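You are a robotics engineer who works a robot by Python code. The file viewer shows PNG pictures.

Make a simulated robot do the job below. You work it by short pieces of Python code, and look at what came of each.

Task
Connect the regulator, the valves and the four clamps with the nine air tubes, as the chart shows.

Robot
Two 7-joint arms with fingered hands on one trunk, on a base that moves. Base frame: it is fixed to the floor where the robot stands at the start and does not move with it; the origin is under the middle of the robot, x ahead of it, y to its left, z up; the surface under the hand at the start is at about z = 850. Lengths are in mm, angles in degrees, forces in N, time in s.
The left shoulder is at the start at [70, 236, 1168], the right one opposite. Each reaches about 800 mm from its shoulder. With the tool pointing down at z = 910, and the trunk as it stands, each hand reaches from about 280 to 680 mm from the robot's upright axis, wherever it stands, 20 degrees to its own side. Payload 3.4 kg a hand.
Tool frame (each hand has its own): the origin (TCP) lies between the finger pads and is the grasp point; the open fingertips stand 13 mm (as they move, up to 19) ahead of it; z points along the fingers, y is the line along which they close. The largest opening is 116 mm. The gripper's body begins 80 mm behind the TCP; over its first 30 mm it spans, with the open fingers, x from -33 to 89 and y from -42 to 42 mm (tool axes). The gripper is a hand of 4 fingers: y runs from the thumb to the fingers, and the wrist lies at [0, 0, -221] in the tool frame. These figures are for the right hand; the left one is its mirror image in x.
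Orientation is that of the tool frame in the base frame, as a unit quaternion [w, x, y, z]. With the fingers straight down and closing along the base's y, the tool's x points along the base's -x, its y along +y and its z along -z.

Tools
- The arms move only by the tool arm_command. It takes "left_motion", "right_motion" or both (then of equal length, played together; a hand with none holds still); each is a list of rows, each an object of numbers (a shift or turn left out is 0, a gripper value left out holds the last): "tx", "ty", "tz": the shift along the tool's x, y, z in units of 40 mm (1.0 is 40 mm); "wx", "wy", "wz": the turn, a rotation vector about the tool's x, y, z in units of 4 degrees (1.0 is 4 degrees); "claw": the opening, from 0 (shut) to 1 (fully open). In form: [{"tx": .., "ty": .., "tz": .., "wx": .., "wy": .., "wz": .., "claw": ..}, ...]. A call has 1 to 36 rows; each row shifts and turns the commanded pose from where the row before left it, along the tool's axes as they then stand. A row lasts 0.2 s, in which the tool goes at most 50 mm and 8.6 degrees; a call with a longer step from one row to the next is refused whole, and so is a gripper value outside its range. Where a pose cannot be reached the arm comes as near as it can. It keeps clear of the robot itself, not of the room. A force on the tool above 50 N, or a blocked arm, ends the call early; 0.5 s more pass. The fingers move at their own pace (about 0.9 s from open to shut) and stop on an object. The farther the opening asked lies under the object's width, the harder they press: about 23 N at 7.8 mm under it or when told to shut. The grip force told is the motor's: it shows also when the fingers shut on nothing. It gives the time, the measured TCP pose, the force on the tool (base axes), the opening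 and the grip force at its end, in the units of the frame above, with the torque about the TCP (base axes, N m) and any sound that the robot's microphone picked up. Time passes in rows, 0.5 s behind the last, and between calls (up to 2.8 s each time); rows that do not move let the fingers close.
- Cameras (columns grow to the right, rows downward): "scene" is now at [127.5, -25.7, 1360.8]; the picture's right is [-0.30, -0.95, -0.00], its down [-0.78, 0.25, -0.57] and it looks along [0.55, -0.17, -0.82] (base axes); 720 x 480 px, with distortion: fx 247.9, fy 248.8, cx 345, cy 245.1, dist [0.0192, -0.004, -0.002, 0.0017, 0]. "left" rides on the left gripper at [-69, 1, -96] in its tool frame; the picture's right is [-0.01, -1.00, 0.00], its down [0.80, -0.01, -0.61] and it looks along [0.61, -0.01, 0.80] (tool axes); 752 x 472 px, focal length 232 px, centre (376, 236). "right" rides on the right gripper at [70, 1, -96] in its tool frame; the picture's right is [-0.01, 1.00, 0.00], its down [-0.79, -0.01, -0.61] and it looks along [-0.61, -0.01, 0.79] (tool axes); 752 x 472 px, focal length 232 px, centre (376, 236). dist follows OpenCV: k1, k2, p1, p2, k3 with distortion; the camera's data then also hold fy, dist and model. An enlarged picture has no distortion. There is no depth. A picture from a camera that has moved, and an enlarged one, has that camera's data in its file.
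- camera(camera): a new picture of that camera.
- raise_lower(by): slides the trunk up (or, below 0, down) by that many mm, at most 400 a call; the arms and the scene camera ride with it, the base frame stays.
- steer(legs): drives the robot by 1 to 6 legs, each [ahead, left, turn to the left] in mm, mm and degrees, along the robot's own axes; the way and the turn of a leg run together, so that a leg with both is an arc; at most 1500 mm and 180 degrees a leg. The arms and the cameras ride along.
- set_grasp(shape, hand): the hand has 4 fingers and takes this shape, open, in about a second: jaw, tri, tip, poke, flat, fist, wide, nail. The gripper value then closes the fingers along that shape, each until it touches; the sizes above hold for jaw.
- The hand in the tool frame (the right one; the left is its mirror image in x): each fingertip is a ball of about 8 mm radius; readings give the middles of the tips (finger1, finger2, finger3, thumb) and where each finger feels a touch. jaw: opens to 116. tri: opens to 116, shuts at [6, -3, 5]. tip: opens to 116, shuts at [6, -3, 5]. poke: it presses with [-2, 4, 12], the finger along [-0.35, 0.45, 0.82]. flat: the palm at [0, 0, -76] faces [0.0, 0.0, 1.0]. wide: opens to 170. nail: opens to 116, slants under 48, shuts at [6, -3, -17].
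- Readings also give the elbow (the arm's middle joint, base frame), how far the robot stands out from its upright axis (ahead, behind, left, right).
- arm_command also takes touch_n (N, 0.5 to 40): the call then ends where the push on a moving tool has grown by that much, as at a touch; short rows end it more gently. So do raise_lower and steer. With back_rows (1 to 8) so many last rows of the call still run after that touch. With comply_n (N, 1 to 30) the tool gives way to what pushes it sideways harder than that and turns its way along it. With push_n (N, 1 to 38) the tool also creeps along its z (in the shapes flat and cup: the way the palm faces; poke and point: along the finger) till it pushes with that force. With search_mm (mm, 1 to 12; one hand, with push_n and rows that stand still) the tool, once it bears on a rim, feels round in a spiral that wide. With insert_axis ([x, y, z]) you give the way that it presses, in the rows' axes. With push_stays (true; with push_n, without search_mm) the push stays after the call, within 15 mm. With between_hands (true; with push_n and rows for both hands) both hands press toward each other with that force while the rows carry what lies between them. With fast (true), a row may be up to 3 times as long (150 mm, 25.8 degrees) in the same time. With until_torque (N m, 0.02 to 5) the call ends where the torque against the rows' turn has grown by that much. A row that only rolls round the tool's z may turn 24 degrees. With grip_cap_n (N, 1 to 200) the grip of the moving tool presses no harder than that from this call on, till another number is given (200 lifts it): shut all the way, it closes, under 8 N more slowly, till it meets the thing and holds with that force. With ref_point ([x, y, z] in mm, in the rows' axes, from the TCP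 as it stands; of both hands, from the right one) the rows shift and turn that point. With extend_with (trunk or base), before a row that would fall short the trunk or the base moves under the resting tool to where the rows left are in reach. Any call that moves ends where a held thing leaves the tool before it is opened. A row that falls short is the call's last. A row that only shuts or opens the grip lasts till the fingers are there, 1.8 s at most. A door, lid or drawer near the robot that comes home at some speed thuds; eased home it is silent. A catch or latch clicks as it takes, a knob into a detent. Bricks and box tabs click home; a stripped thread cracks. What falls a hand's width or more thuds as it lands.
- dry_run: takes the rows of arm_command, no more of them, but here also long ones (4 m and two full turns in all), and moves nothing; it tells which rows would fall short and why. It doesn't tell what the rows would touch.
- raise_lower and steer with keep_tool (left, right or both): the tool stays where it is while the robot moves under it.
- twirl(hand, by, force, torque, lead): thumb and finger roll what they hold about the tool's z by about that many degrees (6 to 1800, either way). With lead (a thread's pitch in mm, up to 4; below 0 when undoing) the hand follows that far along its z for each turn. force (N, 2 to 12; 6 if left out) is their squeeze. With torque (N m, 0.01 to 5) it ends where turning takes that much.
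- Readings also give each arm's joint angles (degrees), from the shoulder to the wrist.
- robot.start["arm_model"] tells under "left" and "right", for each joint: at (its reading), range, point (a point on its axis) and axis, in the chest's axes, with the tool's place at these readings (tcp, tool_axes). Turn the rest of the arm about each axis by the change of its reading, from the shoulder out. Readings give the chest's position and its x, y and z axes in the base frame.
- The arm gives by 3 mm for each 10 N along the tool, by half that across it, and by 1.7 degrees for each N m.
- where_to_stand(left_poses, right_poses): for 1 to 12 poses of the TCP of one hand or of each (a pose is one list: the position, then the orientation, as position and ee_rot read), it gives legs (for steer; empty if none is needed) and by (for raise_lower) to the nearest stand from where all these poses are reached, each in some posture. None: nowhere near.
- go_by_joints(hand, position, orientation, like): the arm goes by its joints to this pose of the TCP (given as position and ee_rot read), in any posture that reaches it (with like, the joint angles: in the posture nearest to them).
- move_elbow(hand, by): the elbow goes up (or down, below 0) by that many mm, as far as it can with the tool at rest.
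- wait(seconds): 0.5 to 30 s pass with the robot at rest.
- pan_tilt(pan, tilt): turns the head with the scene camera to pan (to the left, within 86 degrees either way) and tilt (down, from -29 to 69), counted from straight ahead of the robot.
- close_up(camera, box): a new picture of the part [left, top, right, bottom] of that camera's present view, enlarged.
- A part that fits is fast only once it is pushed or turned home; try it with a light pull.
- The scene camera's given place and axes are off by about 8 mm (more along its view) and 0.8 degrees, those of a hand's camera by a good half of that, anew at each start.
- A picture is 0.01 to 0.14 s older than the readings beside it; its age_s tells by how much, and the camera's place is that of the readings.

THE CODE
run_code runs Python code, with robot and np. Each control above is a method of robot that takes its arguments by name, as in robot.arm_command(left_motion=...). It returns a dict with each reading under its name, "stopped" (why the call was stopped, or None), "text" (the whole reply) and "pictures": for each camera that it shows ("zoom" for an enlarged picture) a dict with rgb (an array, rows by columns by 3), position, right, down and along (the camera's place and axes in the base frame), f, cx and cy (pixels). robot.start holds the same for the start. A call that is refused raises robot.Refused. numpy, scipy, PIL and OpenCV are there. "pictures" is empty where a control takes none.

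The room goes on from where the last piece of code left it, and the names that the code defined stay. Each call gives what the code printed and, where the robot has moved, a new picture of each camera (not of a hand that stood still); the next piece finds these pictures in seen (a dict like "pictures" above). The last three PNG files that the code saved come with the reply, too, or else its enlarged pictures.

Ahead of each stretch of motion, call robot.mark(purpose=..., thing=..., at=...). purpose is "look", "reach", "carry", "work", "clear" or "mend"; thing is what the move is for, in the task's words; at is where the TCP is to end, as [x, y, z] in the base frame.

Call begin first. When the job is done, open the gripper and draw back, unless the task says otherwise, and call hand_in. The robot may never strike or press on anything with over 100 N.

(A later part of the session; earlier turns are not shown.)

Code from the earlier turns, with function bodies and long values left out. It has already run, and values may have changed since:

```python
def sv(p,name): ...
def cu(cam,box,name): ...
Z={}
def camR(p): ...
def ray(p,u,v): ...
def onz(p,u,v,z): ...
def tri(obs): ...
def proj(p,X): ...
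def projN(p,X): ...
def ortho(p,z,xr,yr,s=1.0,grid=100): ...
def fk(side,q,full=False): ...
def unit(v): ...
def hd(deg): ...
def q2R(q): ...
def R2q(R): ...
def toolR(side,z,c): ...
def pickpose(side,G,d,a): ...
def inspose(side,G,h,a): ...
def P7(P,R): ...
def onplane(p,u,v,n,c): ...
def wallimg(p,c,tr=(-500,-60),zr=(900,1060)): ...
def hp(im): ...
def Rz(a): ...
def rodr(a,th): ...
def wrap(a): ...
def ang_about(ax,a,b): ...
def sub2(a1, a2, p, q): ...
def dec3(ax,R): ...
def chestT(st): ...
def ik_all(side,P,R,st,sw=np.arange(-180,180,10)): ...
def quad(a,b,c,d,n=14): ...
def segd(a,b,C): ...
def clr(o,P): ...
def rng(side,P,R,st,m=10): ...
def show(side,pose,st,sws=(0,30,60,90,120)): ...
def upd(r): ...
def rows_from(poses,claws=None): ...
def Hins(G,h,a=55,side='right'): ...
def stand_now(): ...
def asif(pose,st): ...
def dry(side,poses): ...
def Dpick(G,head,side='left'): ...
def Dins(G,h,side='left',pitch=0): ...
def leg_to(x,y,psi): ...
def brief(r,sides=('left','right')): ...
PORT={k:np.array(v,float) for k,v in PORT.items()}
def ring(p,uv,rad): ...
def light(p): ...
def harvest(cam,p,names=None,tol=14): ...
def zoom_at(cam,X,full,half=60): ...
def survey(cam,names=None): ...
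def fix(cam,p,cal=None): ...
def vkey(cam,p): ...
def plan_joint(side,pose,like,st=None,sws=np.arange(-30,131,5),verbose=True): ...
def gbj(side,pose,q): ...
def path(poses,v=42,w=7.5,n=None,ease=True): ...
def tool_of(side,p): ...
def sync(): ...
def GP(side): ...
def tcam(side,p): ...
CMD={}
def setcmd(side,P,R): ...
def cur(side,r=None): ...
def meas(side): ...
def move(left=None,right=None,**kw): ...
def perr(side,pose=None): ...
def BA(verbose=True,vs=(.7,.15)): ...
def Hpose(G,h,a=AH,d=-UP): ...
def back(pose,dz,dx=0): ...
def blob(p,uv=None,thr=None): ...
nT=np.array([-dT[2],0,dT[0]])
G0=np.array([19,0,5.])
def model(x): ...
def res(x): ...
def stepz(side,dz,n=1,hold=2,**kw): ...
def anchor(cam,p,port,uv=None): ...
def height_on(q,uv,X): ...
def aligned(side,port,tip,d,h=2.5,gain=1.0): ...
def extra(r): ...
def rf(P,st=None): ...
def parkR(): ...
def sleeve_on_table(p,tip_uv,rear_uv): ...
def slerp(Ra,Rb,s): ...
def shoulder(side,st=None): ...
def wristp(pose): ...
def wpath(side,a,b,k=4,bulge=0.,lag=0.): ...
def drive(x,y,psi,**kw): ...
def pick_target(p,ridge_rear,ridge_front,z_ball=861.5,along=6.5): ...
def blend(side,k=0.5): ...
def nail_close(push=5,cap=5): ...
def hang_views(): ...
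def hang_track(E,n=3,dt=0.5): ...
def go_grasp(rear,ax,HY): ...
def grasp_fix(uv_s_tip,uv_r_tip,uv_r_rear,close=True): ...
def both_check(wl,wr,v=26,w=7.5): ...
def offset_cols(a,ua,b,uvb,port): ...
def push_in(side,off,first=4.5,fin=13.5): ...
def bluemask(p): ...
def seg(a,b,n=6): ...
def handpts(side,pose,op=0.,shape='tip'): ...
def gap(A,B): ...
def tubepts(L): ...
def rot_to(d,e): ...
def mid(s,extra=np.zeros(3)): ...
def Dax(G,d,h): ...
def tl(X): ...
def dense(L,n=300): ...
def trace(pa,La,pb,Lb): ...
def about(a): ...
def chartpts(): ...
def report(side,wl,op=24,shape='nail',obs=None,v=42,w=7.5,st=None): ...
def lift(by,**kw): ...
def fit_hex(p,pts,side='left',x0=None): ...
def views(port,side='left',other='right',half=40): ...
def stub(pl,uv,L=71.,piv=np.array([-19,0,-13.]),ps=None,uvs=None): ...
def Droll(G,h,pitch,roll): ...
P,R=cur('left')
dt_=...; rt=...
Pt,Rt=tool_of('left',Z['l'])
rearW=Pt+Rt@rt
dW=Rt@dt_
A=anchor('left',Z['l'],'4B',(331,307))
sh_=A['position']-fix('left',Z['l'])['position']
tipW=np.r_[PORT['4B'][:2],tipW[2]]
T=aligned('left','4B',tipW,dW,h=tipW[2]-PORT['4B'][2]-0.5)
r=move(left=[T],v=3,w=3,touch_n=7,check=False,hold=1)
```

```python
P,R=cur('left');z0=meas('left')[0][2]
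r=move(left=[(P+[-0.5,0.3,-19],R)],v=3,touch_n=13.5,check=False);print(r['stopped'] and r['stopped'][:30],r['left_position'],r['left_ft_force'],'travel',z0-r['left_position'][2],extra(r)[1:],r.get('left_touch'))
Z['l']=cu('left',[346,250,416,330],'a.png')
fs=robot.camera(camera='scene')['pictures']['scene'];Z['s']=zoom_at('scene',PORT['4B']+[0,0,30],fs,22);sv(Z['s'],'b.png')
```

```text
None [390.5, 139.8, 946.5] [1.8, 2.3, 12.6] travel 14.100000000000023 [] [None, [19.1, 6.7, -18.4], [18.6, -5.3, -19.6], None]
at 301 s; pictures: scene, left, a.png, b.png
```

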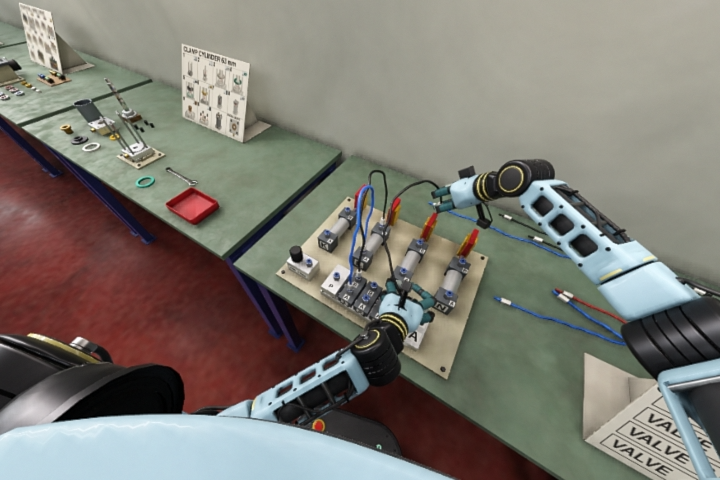

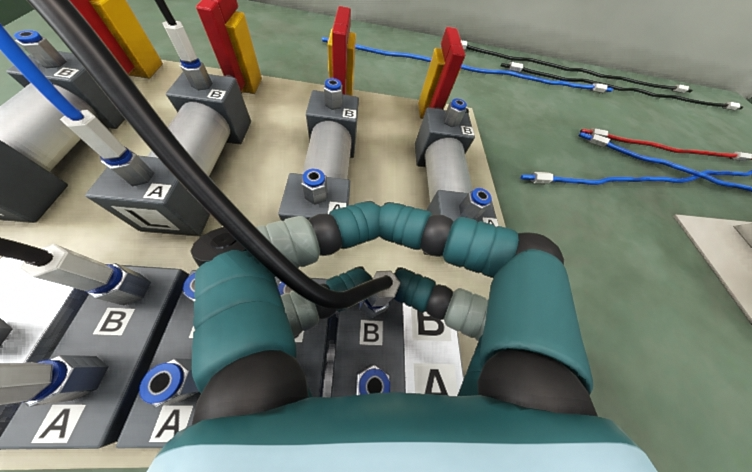

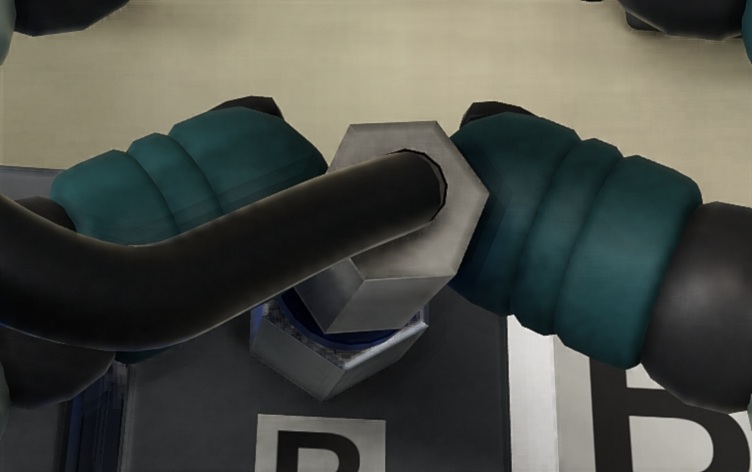

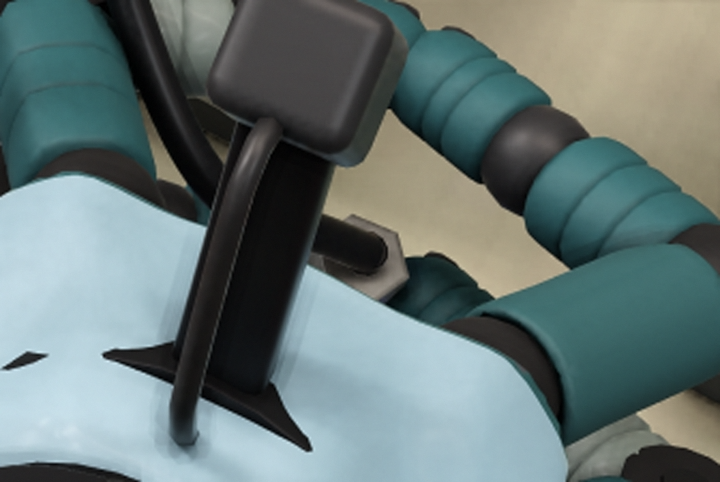

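```python
rt,dt_=fit_hex(Z['l'],[(0,0,365,280),(0,1,456,275),(0,2,490,191),(0,3,437,121),(0,4,349,124),(22,0,326,334),(22,1,400,329),(22,5,293,287)],x0=[10,0,-17,0,-20,10]);Pt,Rt=tool_of('left',Z['l'])
rearW=Pt+Rt@rt;print('rear',rearW-PORT['4B'],Rt@dt_,height_on(fix('left',Z['l']),(402,200),PORT['4B']))
r=stepz('left',-1.5,hold=2)
```

```text
rear [ 10.9  -1.5 -24.7] tip [45.2  3.1 -9.8] tip fwd tilt 23.4 side tilt 7.1 rms 4.5
rear [-0.86 -0.92 21.08] [-0.01  0.   -1.  ] [-0.8 -1.1 20.3]
301.5 None [390.2, 140.7, 946.6] [3.76, 1.91, 16.38] 18.4 [None, [19.1, 7.0, -18.4], [18.6, -6.1, -20.1], None] []
at 302 s; pictures: scene
```

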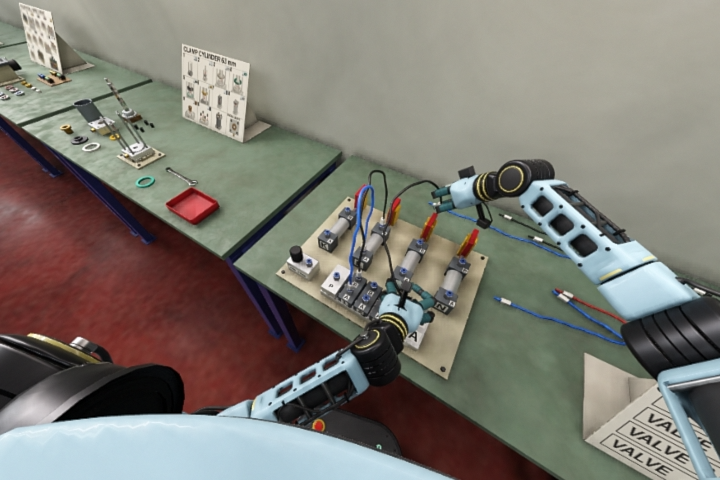

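```python
robot.mark(purpose='clear',thing='black tube end in valve 4 port B',at=[390,140,947])
P,R=cur('left');v=R.T@np.array([-1,-0.5,4.5])/40
r=upd(robot.arm_command(left_motion=[dict(tx=float(v[0]),ty=float(v[1]),tz=float(v[2])),{"claw":26/116.},{"tz":0}]));CMD['left']=(P+[-1,-0.5,4.5],R);blend('left');brief(r,['left'])
hR=Hpose(PORT['MB']+[0,0,30+11],55)
robot.mark(purpose='carry',thing='black tube end to clamp M port B',at=[float(v) for v in hR[0]])
r=move(right=[Hpose(PORT['MB']+[22,-4,68],55),hR],v=20,hold=1);brief(r,['right']);perr('right')
Z['r']=cu('right',[316,100,446,230],'a.png')
fl=robot.camera(camera='left')['pictures']['left'];Z['o']=zoom_at('left',PORT['MB']+[0,0,15],fl,35);sv(Z['o'],'b.png')
```

```text
t 302.8 stopped: None | base [-52.3, 131.9, 9.6] chest z 1276.4
  left [388.9, 140.7, 944.4] F [-1.0, 0.3, 0.6] w 25.7 gf 0.0 q [ -8.   4. -51. 110. -45. -47. 142.] E [ -43.  370. 1002.]
  > right_touch: [[18.0, 6.7, 4.0], -, -, [17.9, -5.7, 3.4]]
  > left joints allow a turn about the tool's z of: [360.0, -40.0]
t 304.5 stopped: None | base [-52.2, 131.9, 9.6] chest z 1276.2
  right [562.8, 171.9, 984.8] F [-0.8, 1.0, 0.3] w 7.5 gf 23.2 q [ 59.  35. -70.  87.  63. -48. -88.] E [ 285. -184. 1162.]
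  > right_touch: [[18.2, 6.0, 4.2], -, -, [17.6, -6.4, 2.9]]
  > right joints allow a turn about the tool's z of: [300.0, -90.0]
  err right [ 0.1 -1.  -0.6] [-0.2 -0.1 -0.2]
at 304 s; pictures: scene, right, left, a.png, b.png
```

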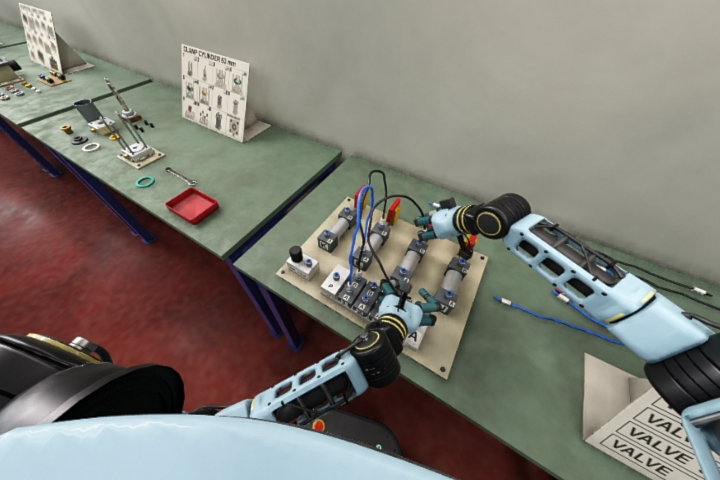

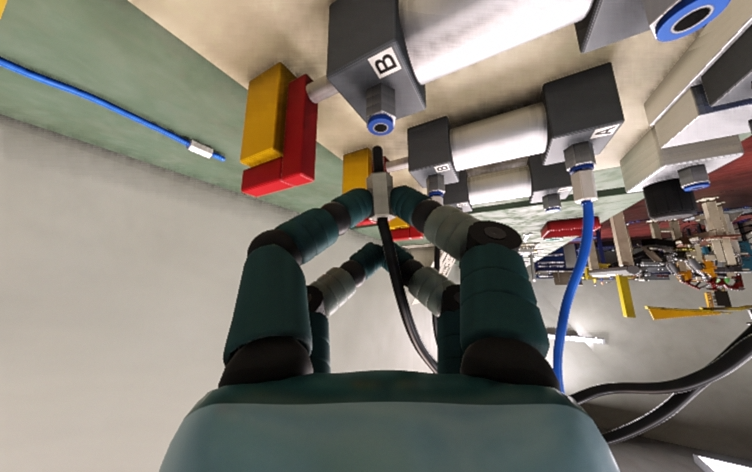

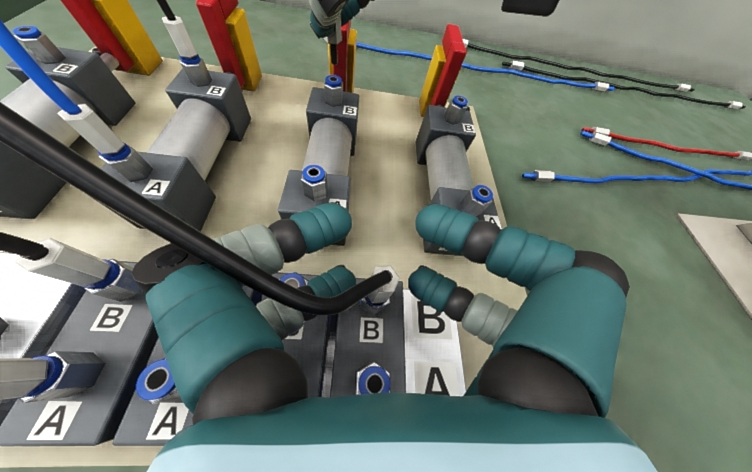

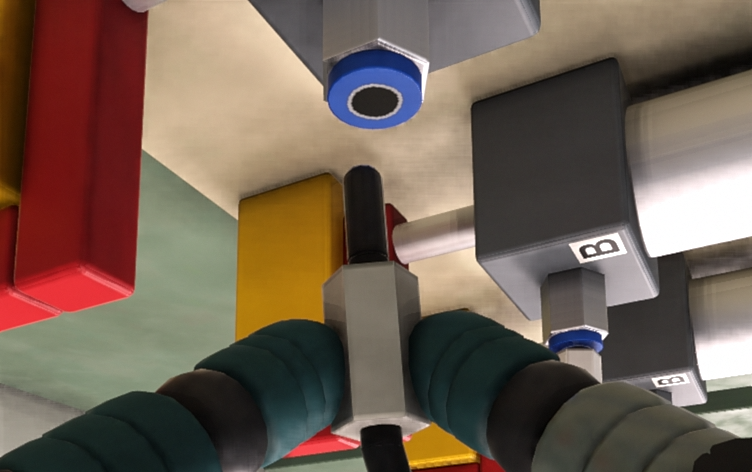

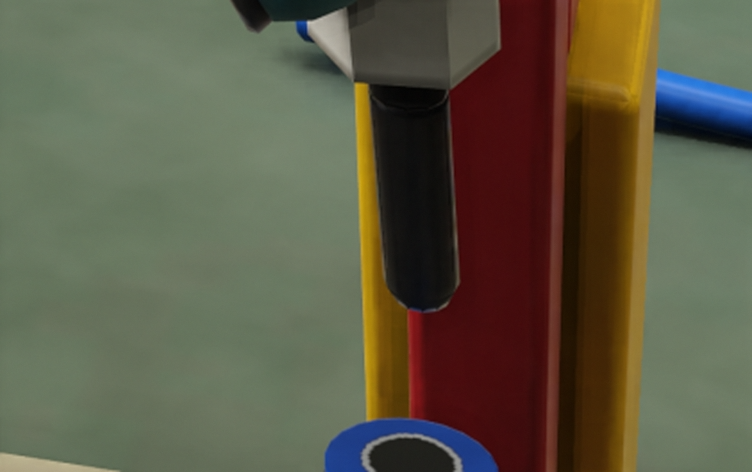

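```python
A=anchor('right',Z['r'],'MB',(374.5,101));B=anchor('left',Z['o'],'MB',(411,459))
tip,e=tri([(A,363,175),(B,422,293)]);print(tip-PORT['MB'],e)
u_,e=min((tri([(A,363+(v-175)*0.074,v),(B,409,97)]) for v in np.arange(220,300,1.)),key=lambda t:t[1][0]);dd=unit(tip-u_);print(u_-PORT['MB'],dd,e)
t=tcam('right',Z['r']);P,R=tool_of('right',Z['r']);rearW=P+R@onplane(t,381,430,nT,nT@G0);d2=unit(tip-rearW);print(d2,np.linalg.norm(tip-rearW))
dd=unit(dd+d2);T=aligned('right','MB',tip,dd)
r=move(right=[T],v=6,w=3,hold=1,check=False)
Z['r']=cu('right',[316,110,446,220],'a.png');fl=robot.camera(camera='left')['pictures']['left'];Z['o']=zoom_at('left',PORT['MB']+[0,0,8],fl,35);sv(Z['o'],'b.png')
```

```text
[ 1.39 -1.08 12.04] [0.22, 0.22]
[ 0.87 -0.44 25.1 ] [ 0.04 -0.05 -1.  ] [0.01, 0.01]
[ 0.06 -0.03 -1.  ] 40.834945674505704
at 306 s; pictures: scene, right, a.png, b.png
```

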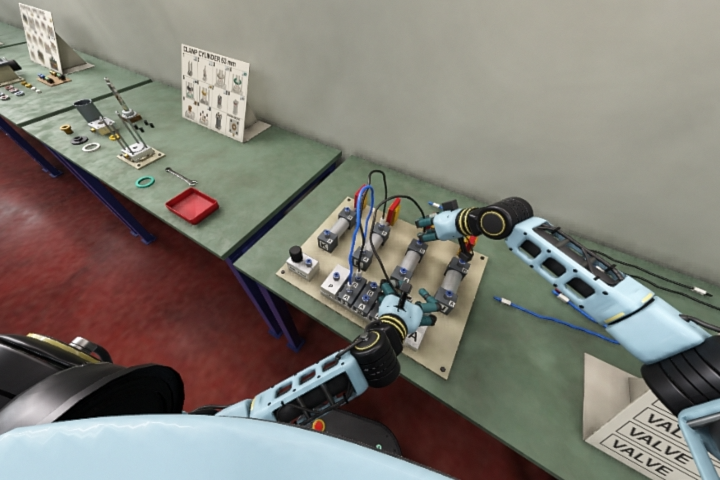

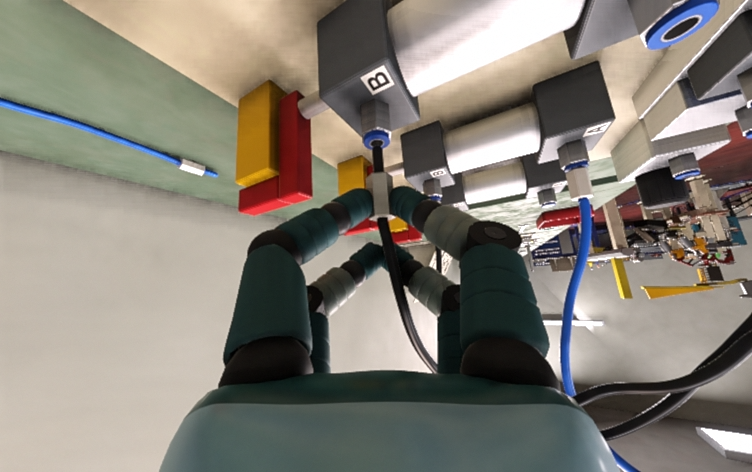

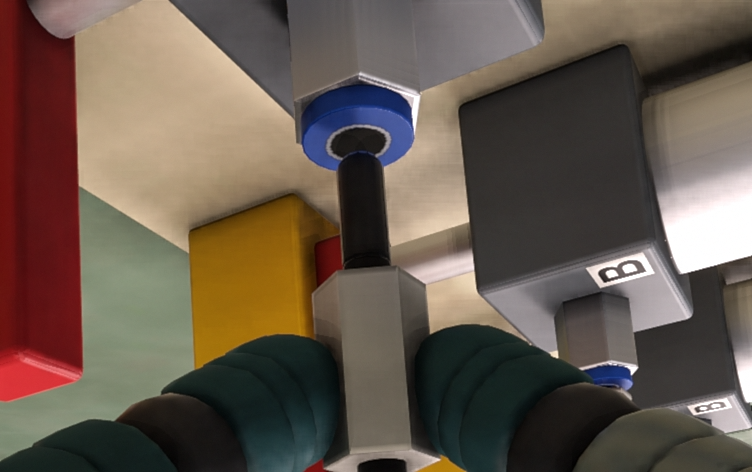

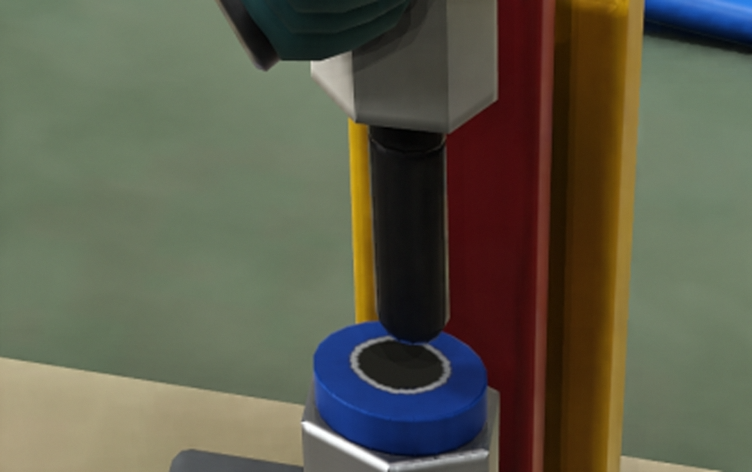

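```python
A=anchor('right',Z['r'],'MB',(358.5,142));B=anchor('left',Z['o'],'MB',(400,365))
tip,e=tri([(A,360.5,163),(B,413,324)]);off=tip-PORT['MB'];print(off,e)
robot.mark(purpose='work',thing='black tube end into clamp M port B',at=[float(v) for v in cur('right')[0]-[0,0,17]])
r=push_in('right',off)
Z['r']=cu('right',[336,135,426,205],'a.png');fl=robot.camera(camera='left')['pictures']['left'];Z['o']=zoom_at('left',PORT['MB']+[0,0,8],fl,35);sv(Z['o'],'b.png')
```

```text
[-0.76 -1.12  3.7 ] [0.02, 0.02]
 enter None [564.1, 172.5, 968.7] [-0.1, -0.8, 2.7]
 home stopped in row 9 (righ [564.2, 170.6, 957.4] [-0.9, -1.1, 4.3] hand depth 14.8 gf 22.7 ["stopped in row 9 (right hand): the force on the tool changed by as much as was asked; the commanded pose now lies on the row's line, as far along as the tool got"]
at 310 s; pictures: scene, right, a.png, b.png
```

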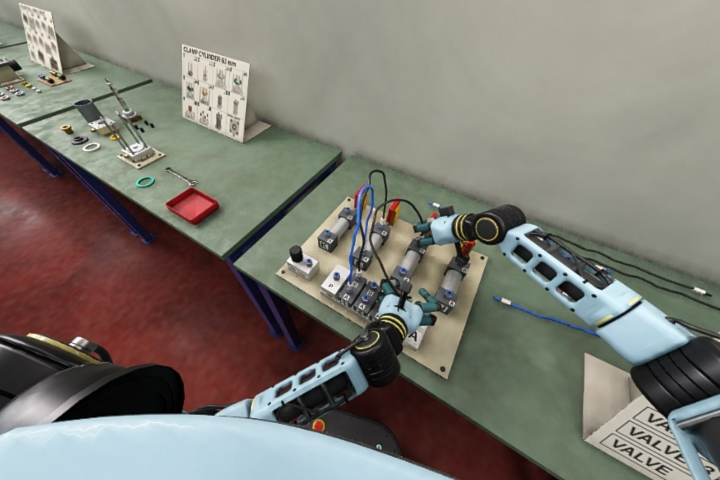

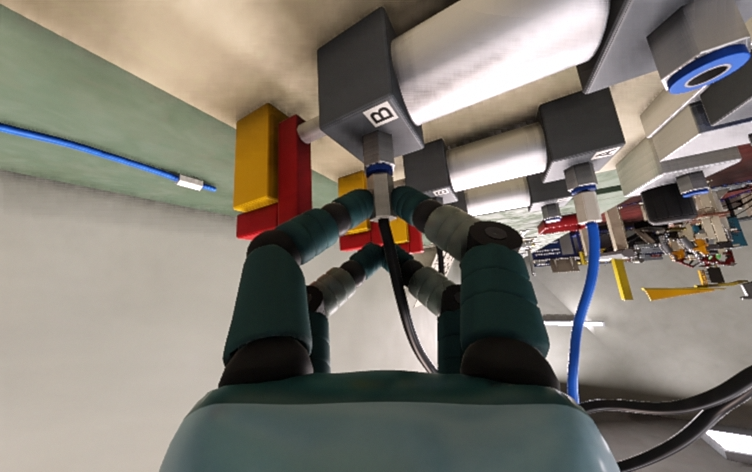

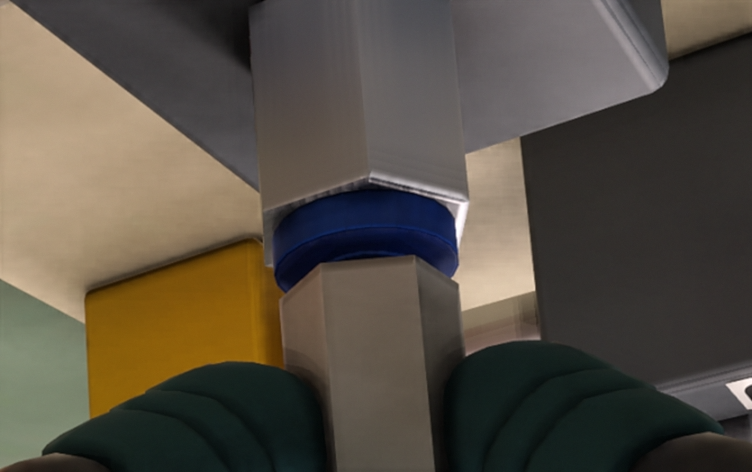

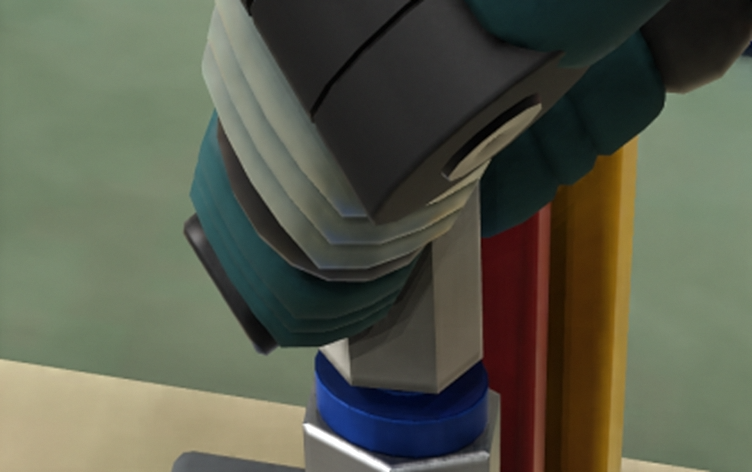

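```python
robot.mark(purpose='clear',thing='black tube end in clamp M port B',at=[530,120,1000])
r=upd(robot.arm_command(right_motion=[{"claw":40/116.},{"tz":0}]));CMD['right']=meas('right');brief(r,['right'])
PR,RR=cur('right');T=(PR-62*hd(55)+[0,0,48],RR)
r=move(right=[(PR-22*hd(55)+[0,0,10],RR),T],v=22);brief(r,['right'])
fs=robot.camera(camera='scene')['pictures']['scene'];Z['s']=zoom_at('scene',np.array([450,230,1020.]),fs,80);sv(Z['s'],'a.png')
```

```text
t 311.4 stopped: None | base [-52.2, 131.9, 9.6] chest z 1276.5
  right [564.7, 170.7, 957.4] F [0.1, 0.1, -0.1] w 39.8 gf 0.0 q [ 56.  33. -69.  82.  68. -45. -93.] E [ 283. -180. 1152.]
  > right joints allow a turn about the tool's z of: [300.0, -80.0]
t 313.0 stopped: None | base [-52.2, 131.9, 9.6] chest z 1276.5
  right [529.0, 118.9, 1003.6] F [-0.5, -0.1, 0.2] w 40.5 gf 0.0 q [ 55.  48. -65. 100.  70. -49. -89.] E [ 255. -243. 1170.]
  > right joints allow a turn about the tool's z of: [300.0, -80.0]
at 313 s; pictures: scene, right, a.png
```

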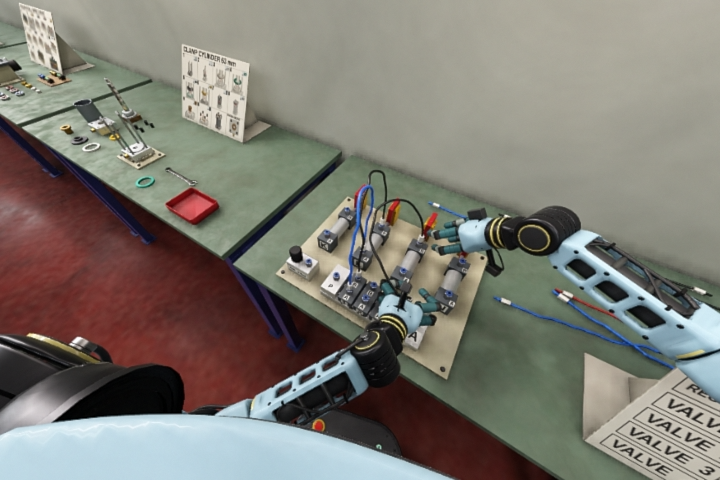

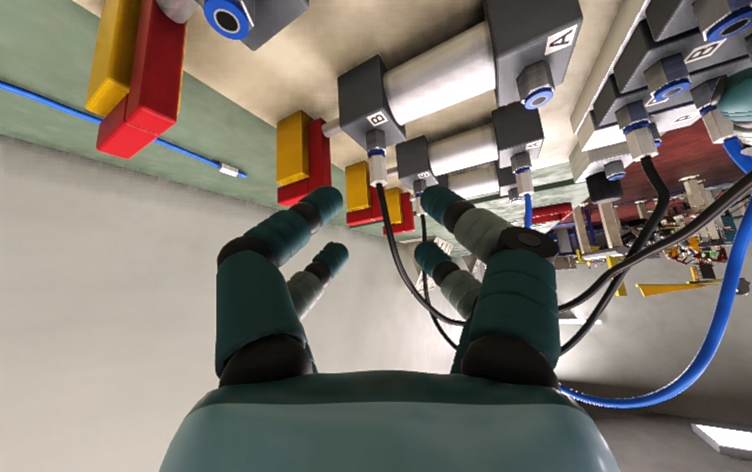

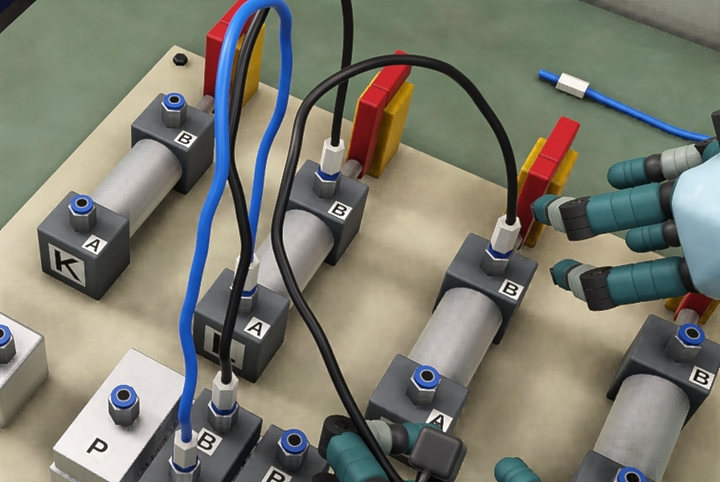

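```python
S_=fix('scene',Z['s']);R_=fix('right',seen['right'])
a4=trace(R_,[(750,180),(700,212),(660,245),(620,268),(585,295),(562,307),(462,323),(430,308),(400,265),(384,205)],S_,[(392,475),(345,395),(320,335),(290,285),(277,235),(288,170),(303,110),(335,78),(400,59),(450,70),(490,115),(512,170),(512,220)])
L_=fix('left',robot.camera(camera='left')['pictures']['left'])
for X in a4[:3]: print(proj(L_,X).round())
a1=trace(R_,[(655,170),(662,200),(640,245),(610,295),(580,335),(563,350)],S_,[(226,375),(235,300),(247,245),(232,165),(240,85),(262,15)])
b1=trace(R_,[(745,215),(735,275),(715,340),(690,380),(640,402),(590,403),(562,388)],S_,[(185,430),(187,320),(205,225),(222,170),(226,50),(245,8),(275,0),(287,30),(280,100),(262,165),(255,250)])
```

```text
(750, 180) [346. 397.] [371. 211. 993.] 0.08
(700, 212) [328. 355.] [ 384.  227. 1004.] 0.26
(660, 245) [302. 305.] [ 396.  247. 1019.] 0.06
(620, 268) [281. 251.] [ 413.  266. 1032.] 0.22
(585, 295) [285. 186.] [ 436.  275. 1053.] 0.22
(562, 307) [293. 151.] [ 452.  278. 1063.] 0.25
(462, 323) [408.  61.] [ 529.  243. 1073.] 0.01
(430, 308) [451.  71.] [ 550.  223. 1057.] 0.03
(400, 265) [401.  59.] [ 597.  257. 1013.] 0.09
(384, 205) [512. 203.] [555. 167. 970.] 0.16
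[147. 207.]
[ 52. 133.]
[-148.    3.]
(655, 170) [226. 371.] [379. 277. 961.] 0.15
(662, 200) [230. 345.] [380. 277. 985.] 0.08
(640, 245) [239. 284.] [ 396.  281. 1016.] 0.07
(610, 295) [238. 196.] [ 419.  293. 1055.] 0.12
(580, 335) [238. 104.] [ 443.  306. 1091.] 0.09
(563, 350) [248.  61.] [ 458.  308. 1106.] 0.04
(745, 215) [186. 375.] [ 344.  286. 1003.] 0.29
(735, 275) [189. 308.] [ 355.  291. 1042.] 0.1
(715, 340) [206. 223.] [ 372.  292. 1086.] 0.03
(690, 380) [262. 169.] [ 393.  275. 1109.] 0.02
(640, 402) [281.  95.] [ 419.  279. 1130.] 0.05
(590, 403) [248.   7.] [ 446.  306. 1148.] 0.1
(562, 388) [279.  10.] [ 464.  297. 1136.] 0.04
at 313 s; pictures: none, as the robot has not moved
```

```python
PL,RL=cur('left');G_=PL+RL@GP('left');print(G_-PORT['4B'])
wl=[Dins(G_+[6,-2,34],-7,pitch=22),Dins(G_+[18,-26,74],-7,pitch=18),Dins(G_+[30,-62,100],-7,pitch=15)]
wr=[Hpose([490,40,1100],52),parkR()]
print(both_check(wl,wr,v=30));move(left=wl,right=wr,v=36,dryonly=True)
```

```text
[ 0.93 -1.85  9.22]
ends apart max 344 hands apart min 92
True
13 rows; every row is in reach
left fingertips at the last pose, as now bent (base frame): [[407.0, 100.0, 1071.0], [398.0, 101.0, 1034.0], [393.0, 59.0, 1034.0], [403.0, 58.0, 1071.0]]
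right fingertips at the last pose, as now bent (base frame): [[404.0, -60.0, 1335.0], [424.0, -40.0, 1360.0], [464.0, -80.0, 1361.0], [443.0, -100.0, 1336.0]]
at 313 s; pictures: scene
```

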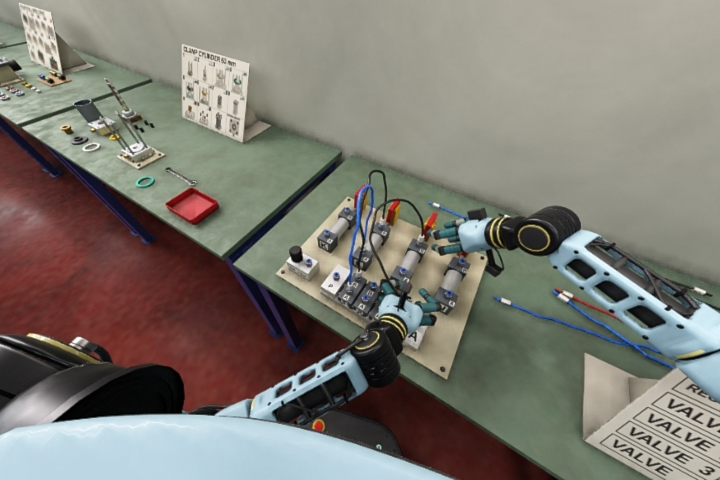

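```python
robot.mark(purpose='mend',thing='black tube arch between valve 4 and clamp M',at=[float(v) for v in wl[-1][0]])
r=move(left=wl,right=wr,rclaw=34,v=36,hold=1);brief(r)
fs=robot.camera(camera='scene')['pictures']['scene'];Z['s']=zoom_at('scene',np.array([450,180,1020.]),fs,85);sv(Z['s'],'a.png')
```

```text
t 317.2 stopped: None | base [-52.2, 131.9, 9.6] chest z 1274.6
  left [416.5, 75.4, 1048.5] F [-0.2, -0.2, 0.5] w 25.9 gf 0.1 q [  4.  -7. -60. 106. -52. -58. 138.] E [  22.  327. 1007.]
  right [432.5, -73.5, 1353.3] F [-0.3, -1.0, 0.0] w 33.1 gf 0.1 q [ 88.  75. -39. 112. 106. -94. -83.] E [ 185. -330. 1294.]
  > left joints allow a turn about the tool's z of: [360.0, 0.0]
  > right joints allow a turn about the tool's z of: [250.0, -90.0]
at 317 s; pictures: scene, right, left, a.png
```

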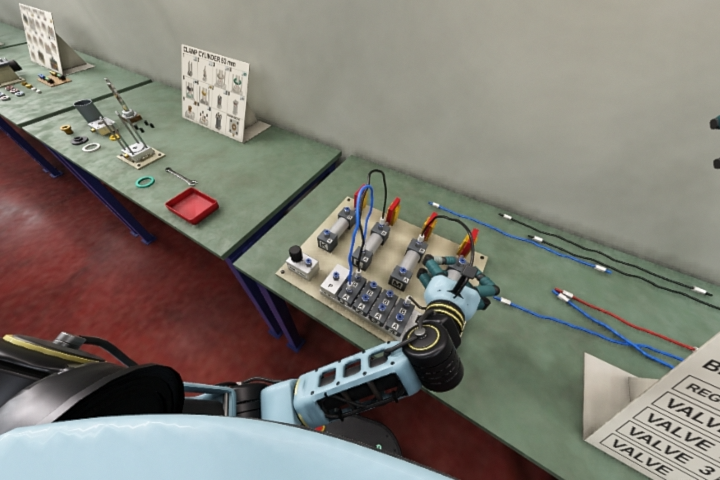

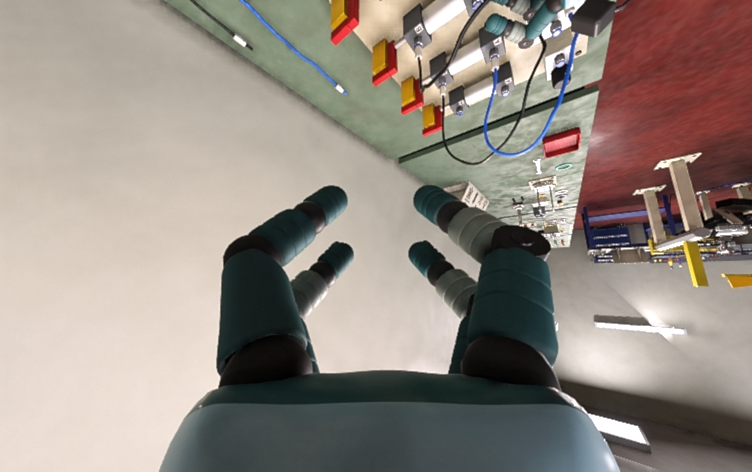

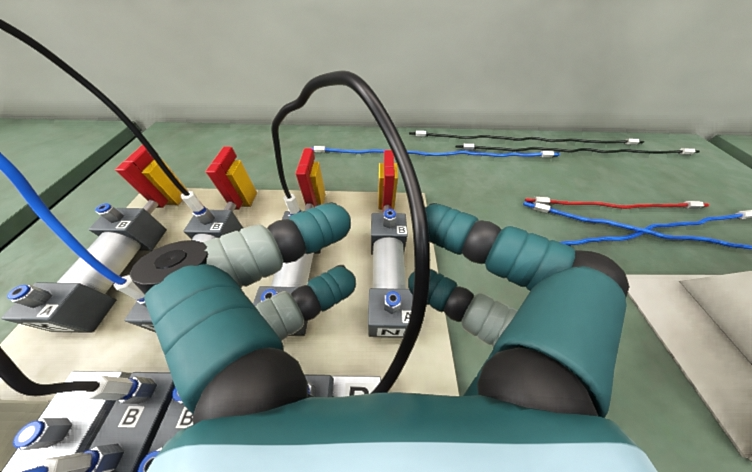

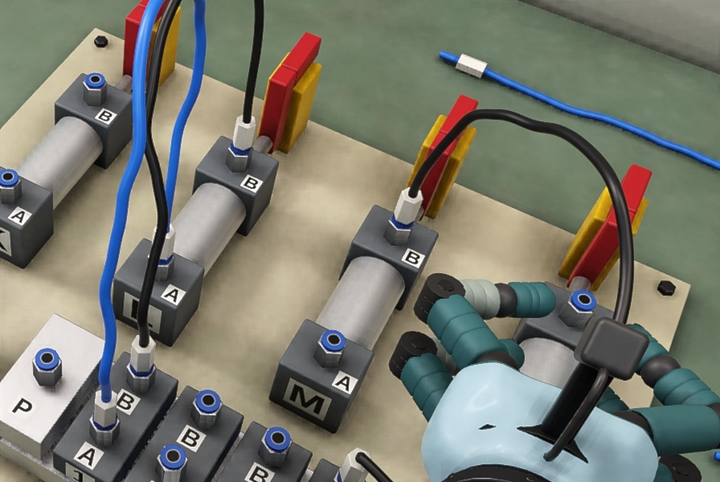

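```python
fl=robot.camera(camera='left')['pictures']['left'];fr=robot.camera(camera='right')['pictures']['right'];fs=robot.camera(camera='scene')['pictures']['scene'];Z['s']=zoom_at('scene',np.array([450,120,1020.]),fs,85);sv(Z['s'],'a.png');sv(fl,'b.png')
Z['r']=cu('right',[400,0,600,125],'c.png')
```

```text
at 317 s; pictures: a.png, b.png, c.png
```

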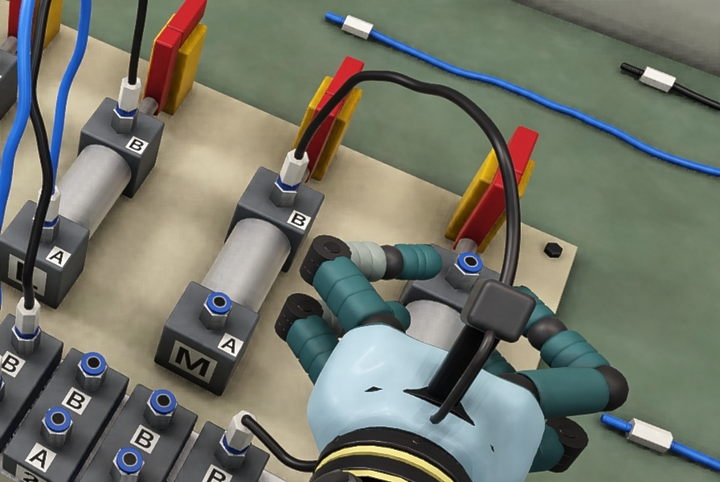

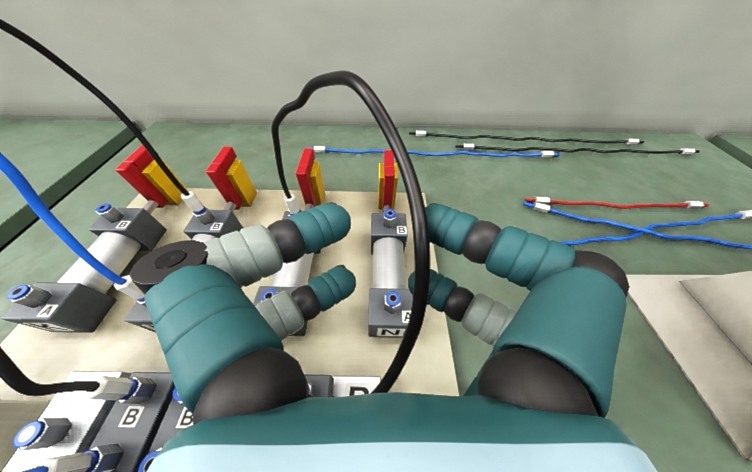

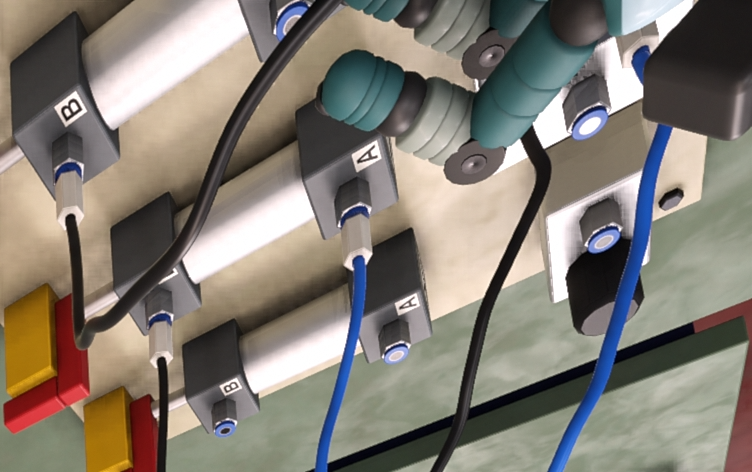

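```python
S_=fix('scene',Z['s']);R_=fix('right',Z['r']);L_=fix('left',fl)
SL=[(300,150),(325,110),(360,76),(390,75),(420,87),(450,93),(490,125),(510,180),(515,240),(508,285)]
a4=trace(R_,[(72,240),(80,320),(90,335),(140,290),(185,235),(225,140),(270,70),(325,5)],S_,SL)
Pt,Rt=tool_of('left',fl)
for uv in ((420,230),(420,280),(410,340),(385,388)):
    o,d=ray(L_,*uv);print(uv,[(o+d*t).round() for t in (60,80,100,120)])
print(onplane(S_,300,466,[1,0,0],355),onplane(S_,262,437,[1,0,0],360))
```

```text
(72, 240) [306. 141.] [557. 163. 966.] 0.01
(80, 320) [420.  87.] [ 527.  120. 1063.] 0.03
(90, 335) [400.  79.] [ 529.  131. 1063.] 0.04
(140, 290) [477. 114.] [ 485.   96. 1095.] 0.07
(185, 235) [500. 152.] [ 460.   84. 1100.] 0.02
(225, 140) [512. 207.] [ 439.   72. 1090.] 0.13
(270, 70) [514. 248.] [ 421.   67. 1084.] 0.08
(325, 5) [508. 284.] [ 404.   65. 1079.] 0.06
(420, 230) [array([ 380.,   75., 1097.]), array([ 392.,   70., 1081.]), array([ 404.,   64., 1066.]), array([ 415.,   59., 1051.])]
(420, 280) [array([ 370.,   76., 1090.]), array([ 378.,   71., 1072.]), array([ 386.,   66., 1055.]), array([ 394.,   61., 1037.])]
(410, 340) [array([ 357.,   81., 1085.]), array([ 361.,   77., 1065.]), array([ 365.,   74., 1046.]), array([ 370.,   70., 1027.])]
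(385, 388) [array([ 349.,   88., 1083.]), array([ 350.,   87., 1063.]), array([ 351.,   85., 1043.]), array([ 353.,   84., 1023.])]
[355.   109.95 941.36] [360.   133.07 946.09]
at 317 s; pictures: none, as the robot has not moved
```

```python
PL,RL=cur('left');T=(PL+[-4,62,12],RL)
r=move(left=[T],v=14,hold=3);brief(r,['left'])
fs=robot.camera(camera='scene')['pictures']['scene'];Z['s']=zoom_at('scene',np.array([450,150,1020.]),fs,85);sv(Z['s'],'a.png')
```

```text
t 319.0 stopped: None | base [-52.2, 131.9, 9.6] chest z 1275.0
  left [412.9, 139.0, 1060.7] F [-0.4, 0.1, -1.0] w 25.9 gf 0.1 q [  2.   3. -55. 119. -44. -58. 133.] E [   6.  377. 1000.]
  > left joints allow a turn about the tool's z of: [360.0, -40.0]
at 319 s; pictures: scene, left, a.png
```

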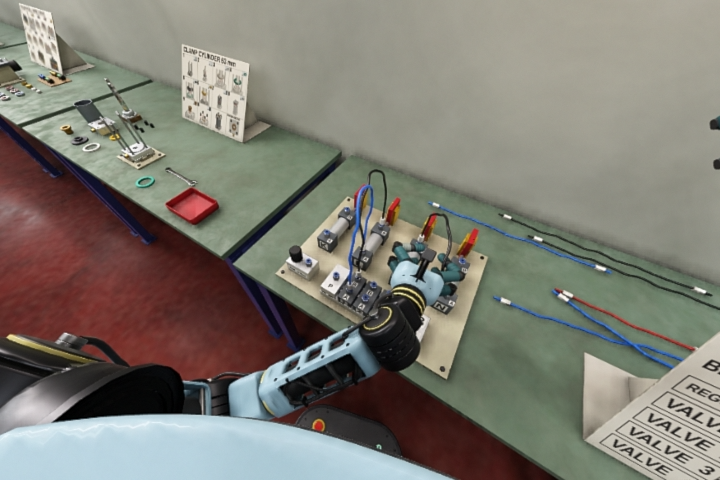

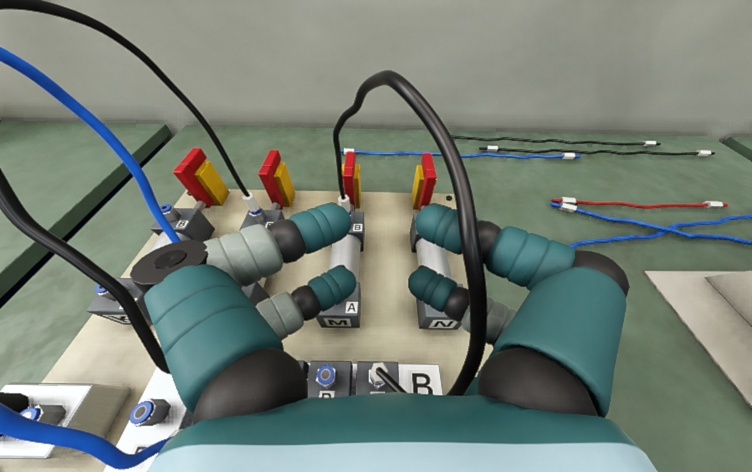

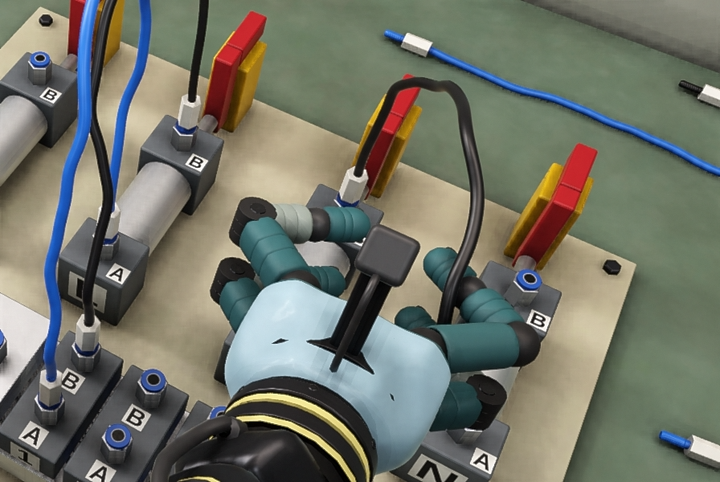

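```python
PL,RL=cur('left');T1=(PL+[-22,8,-4],RL);T=(PL+[-92,14,-8],RL)
print(np.linalg.norm(wristp(T)-shoulder('left')))
robot.mark(purpose='clear',thing='black tube arch between valve 4 and clamp M',at=[float(v) for v in T[0]])
r=move(left=[(PL+[-2,10,0],RL),T1,T],lclaw=80,v=14,hold=2);brief(r,['left'])
fs=robot.camera(camera='scene')['pictures']['scene'];Z['s']=zoom_at('scene',np.array([450,150,1020.]),fs,85);sv(Z['s'],'a.png')
```

```text
290.655285389799
t 321.7 stopped: None | base [-52.2, 131.9, 9.6] chest z 1276.8
  left [321.7, 154.7, 1052.1] F [-0.2, 0.0, 0.3] w 79.4 gf 0.1 q [  2.  19. -72. 132. -53. -70. 147.] E [ -12.  444. 1009.]
  > left joints allow a turn about the tool's z of: [360.0, -20.0]
at 322 s; pictures: scene, left, a.png
```

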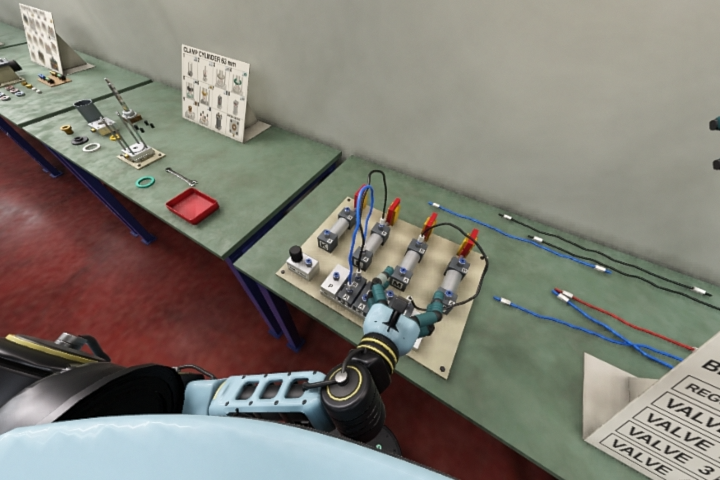

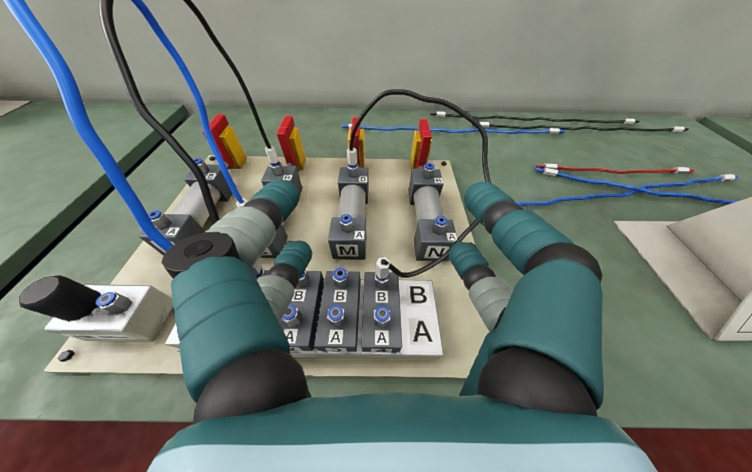

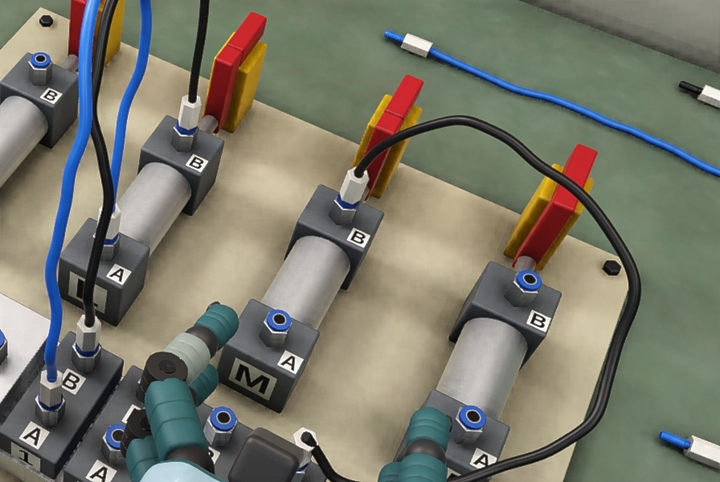

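```python
fl=robot.camera(camera='left')['pictures']['left'];fr=robot.camera(camera='right')['pictures']['right'];fs=robot.camera(camera='scene')['pictures']['scene'];Z['s']=zoom_at('scene',np.array([450,100,1000.]),fs,75);sv(Z['s'],'a.png')
Z['l']=cu('left',[320,70,540,300],'b.png');sv(fr,'c.png')
```

```text
at 323 s; pictures: a.png, b.png, c.png
```

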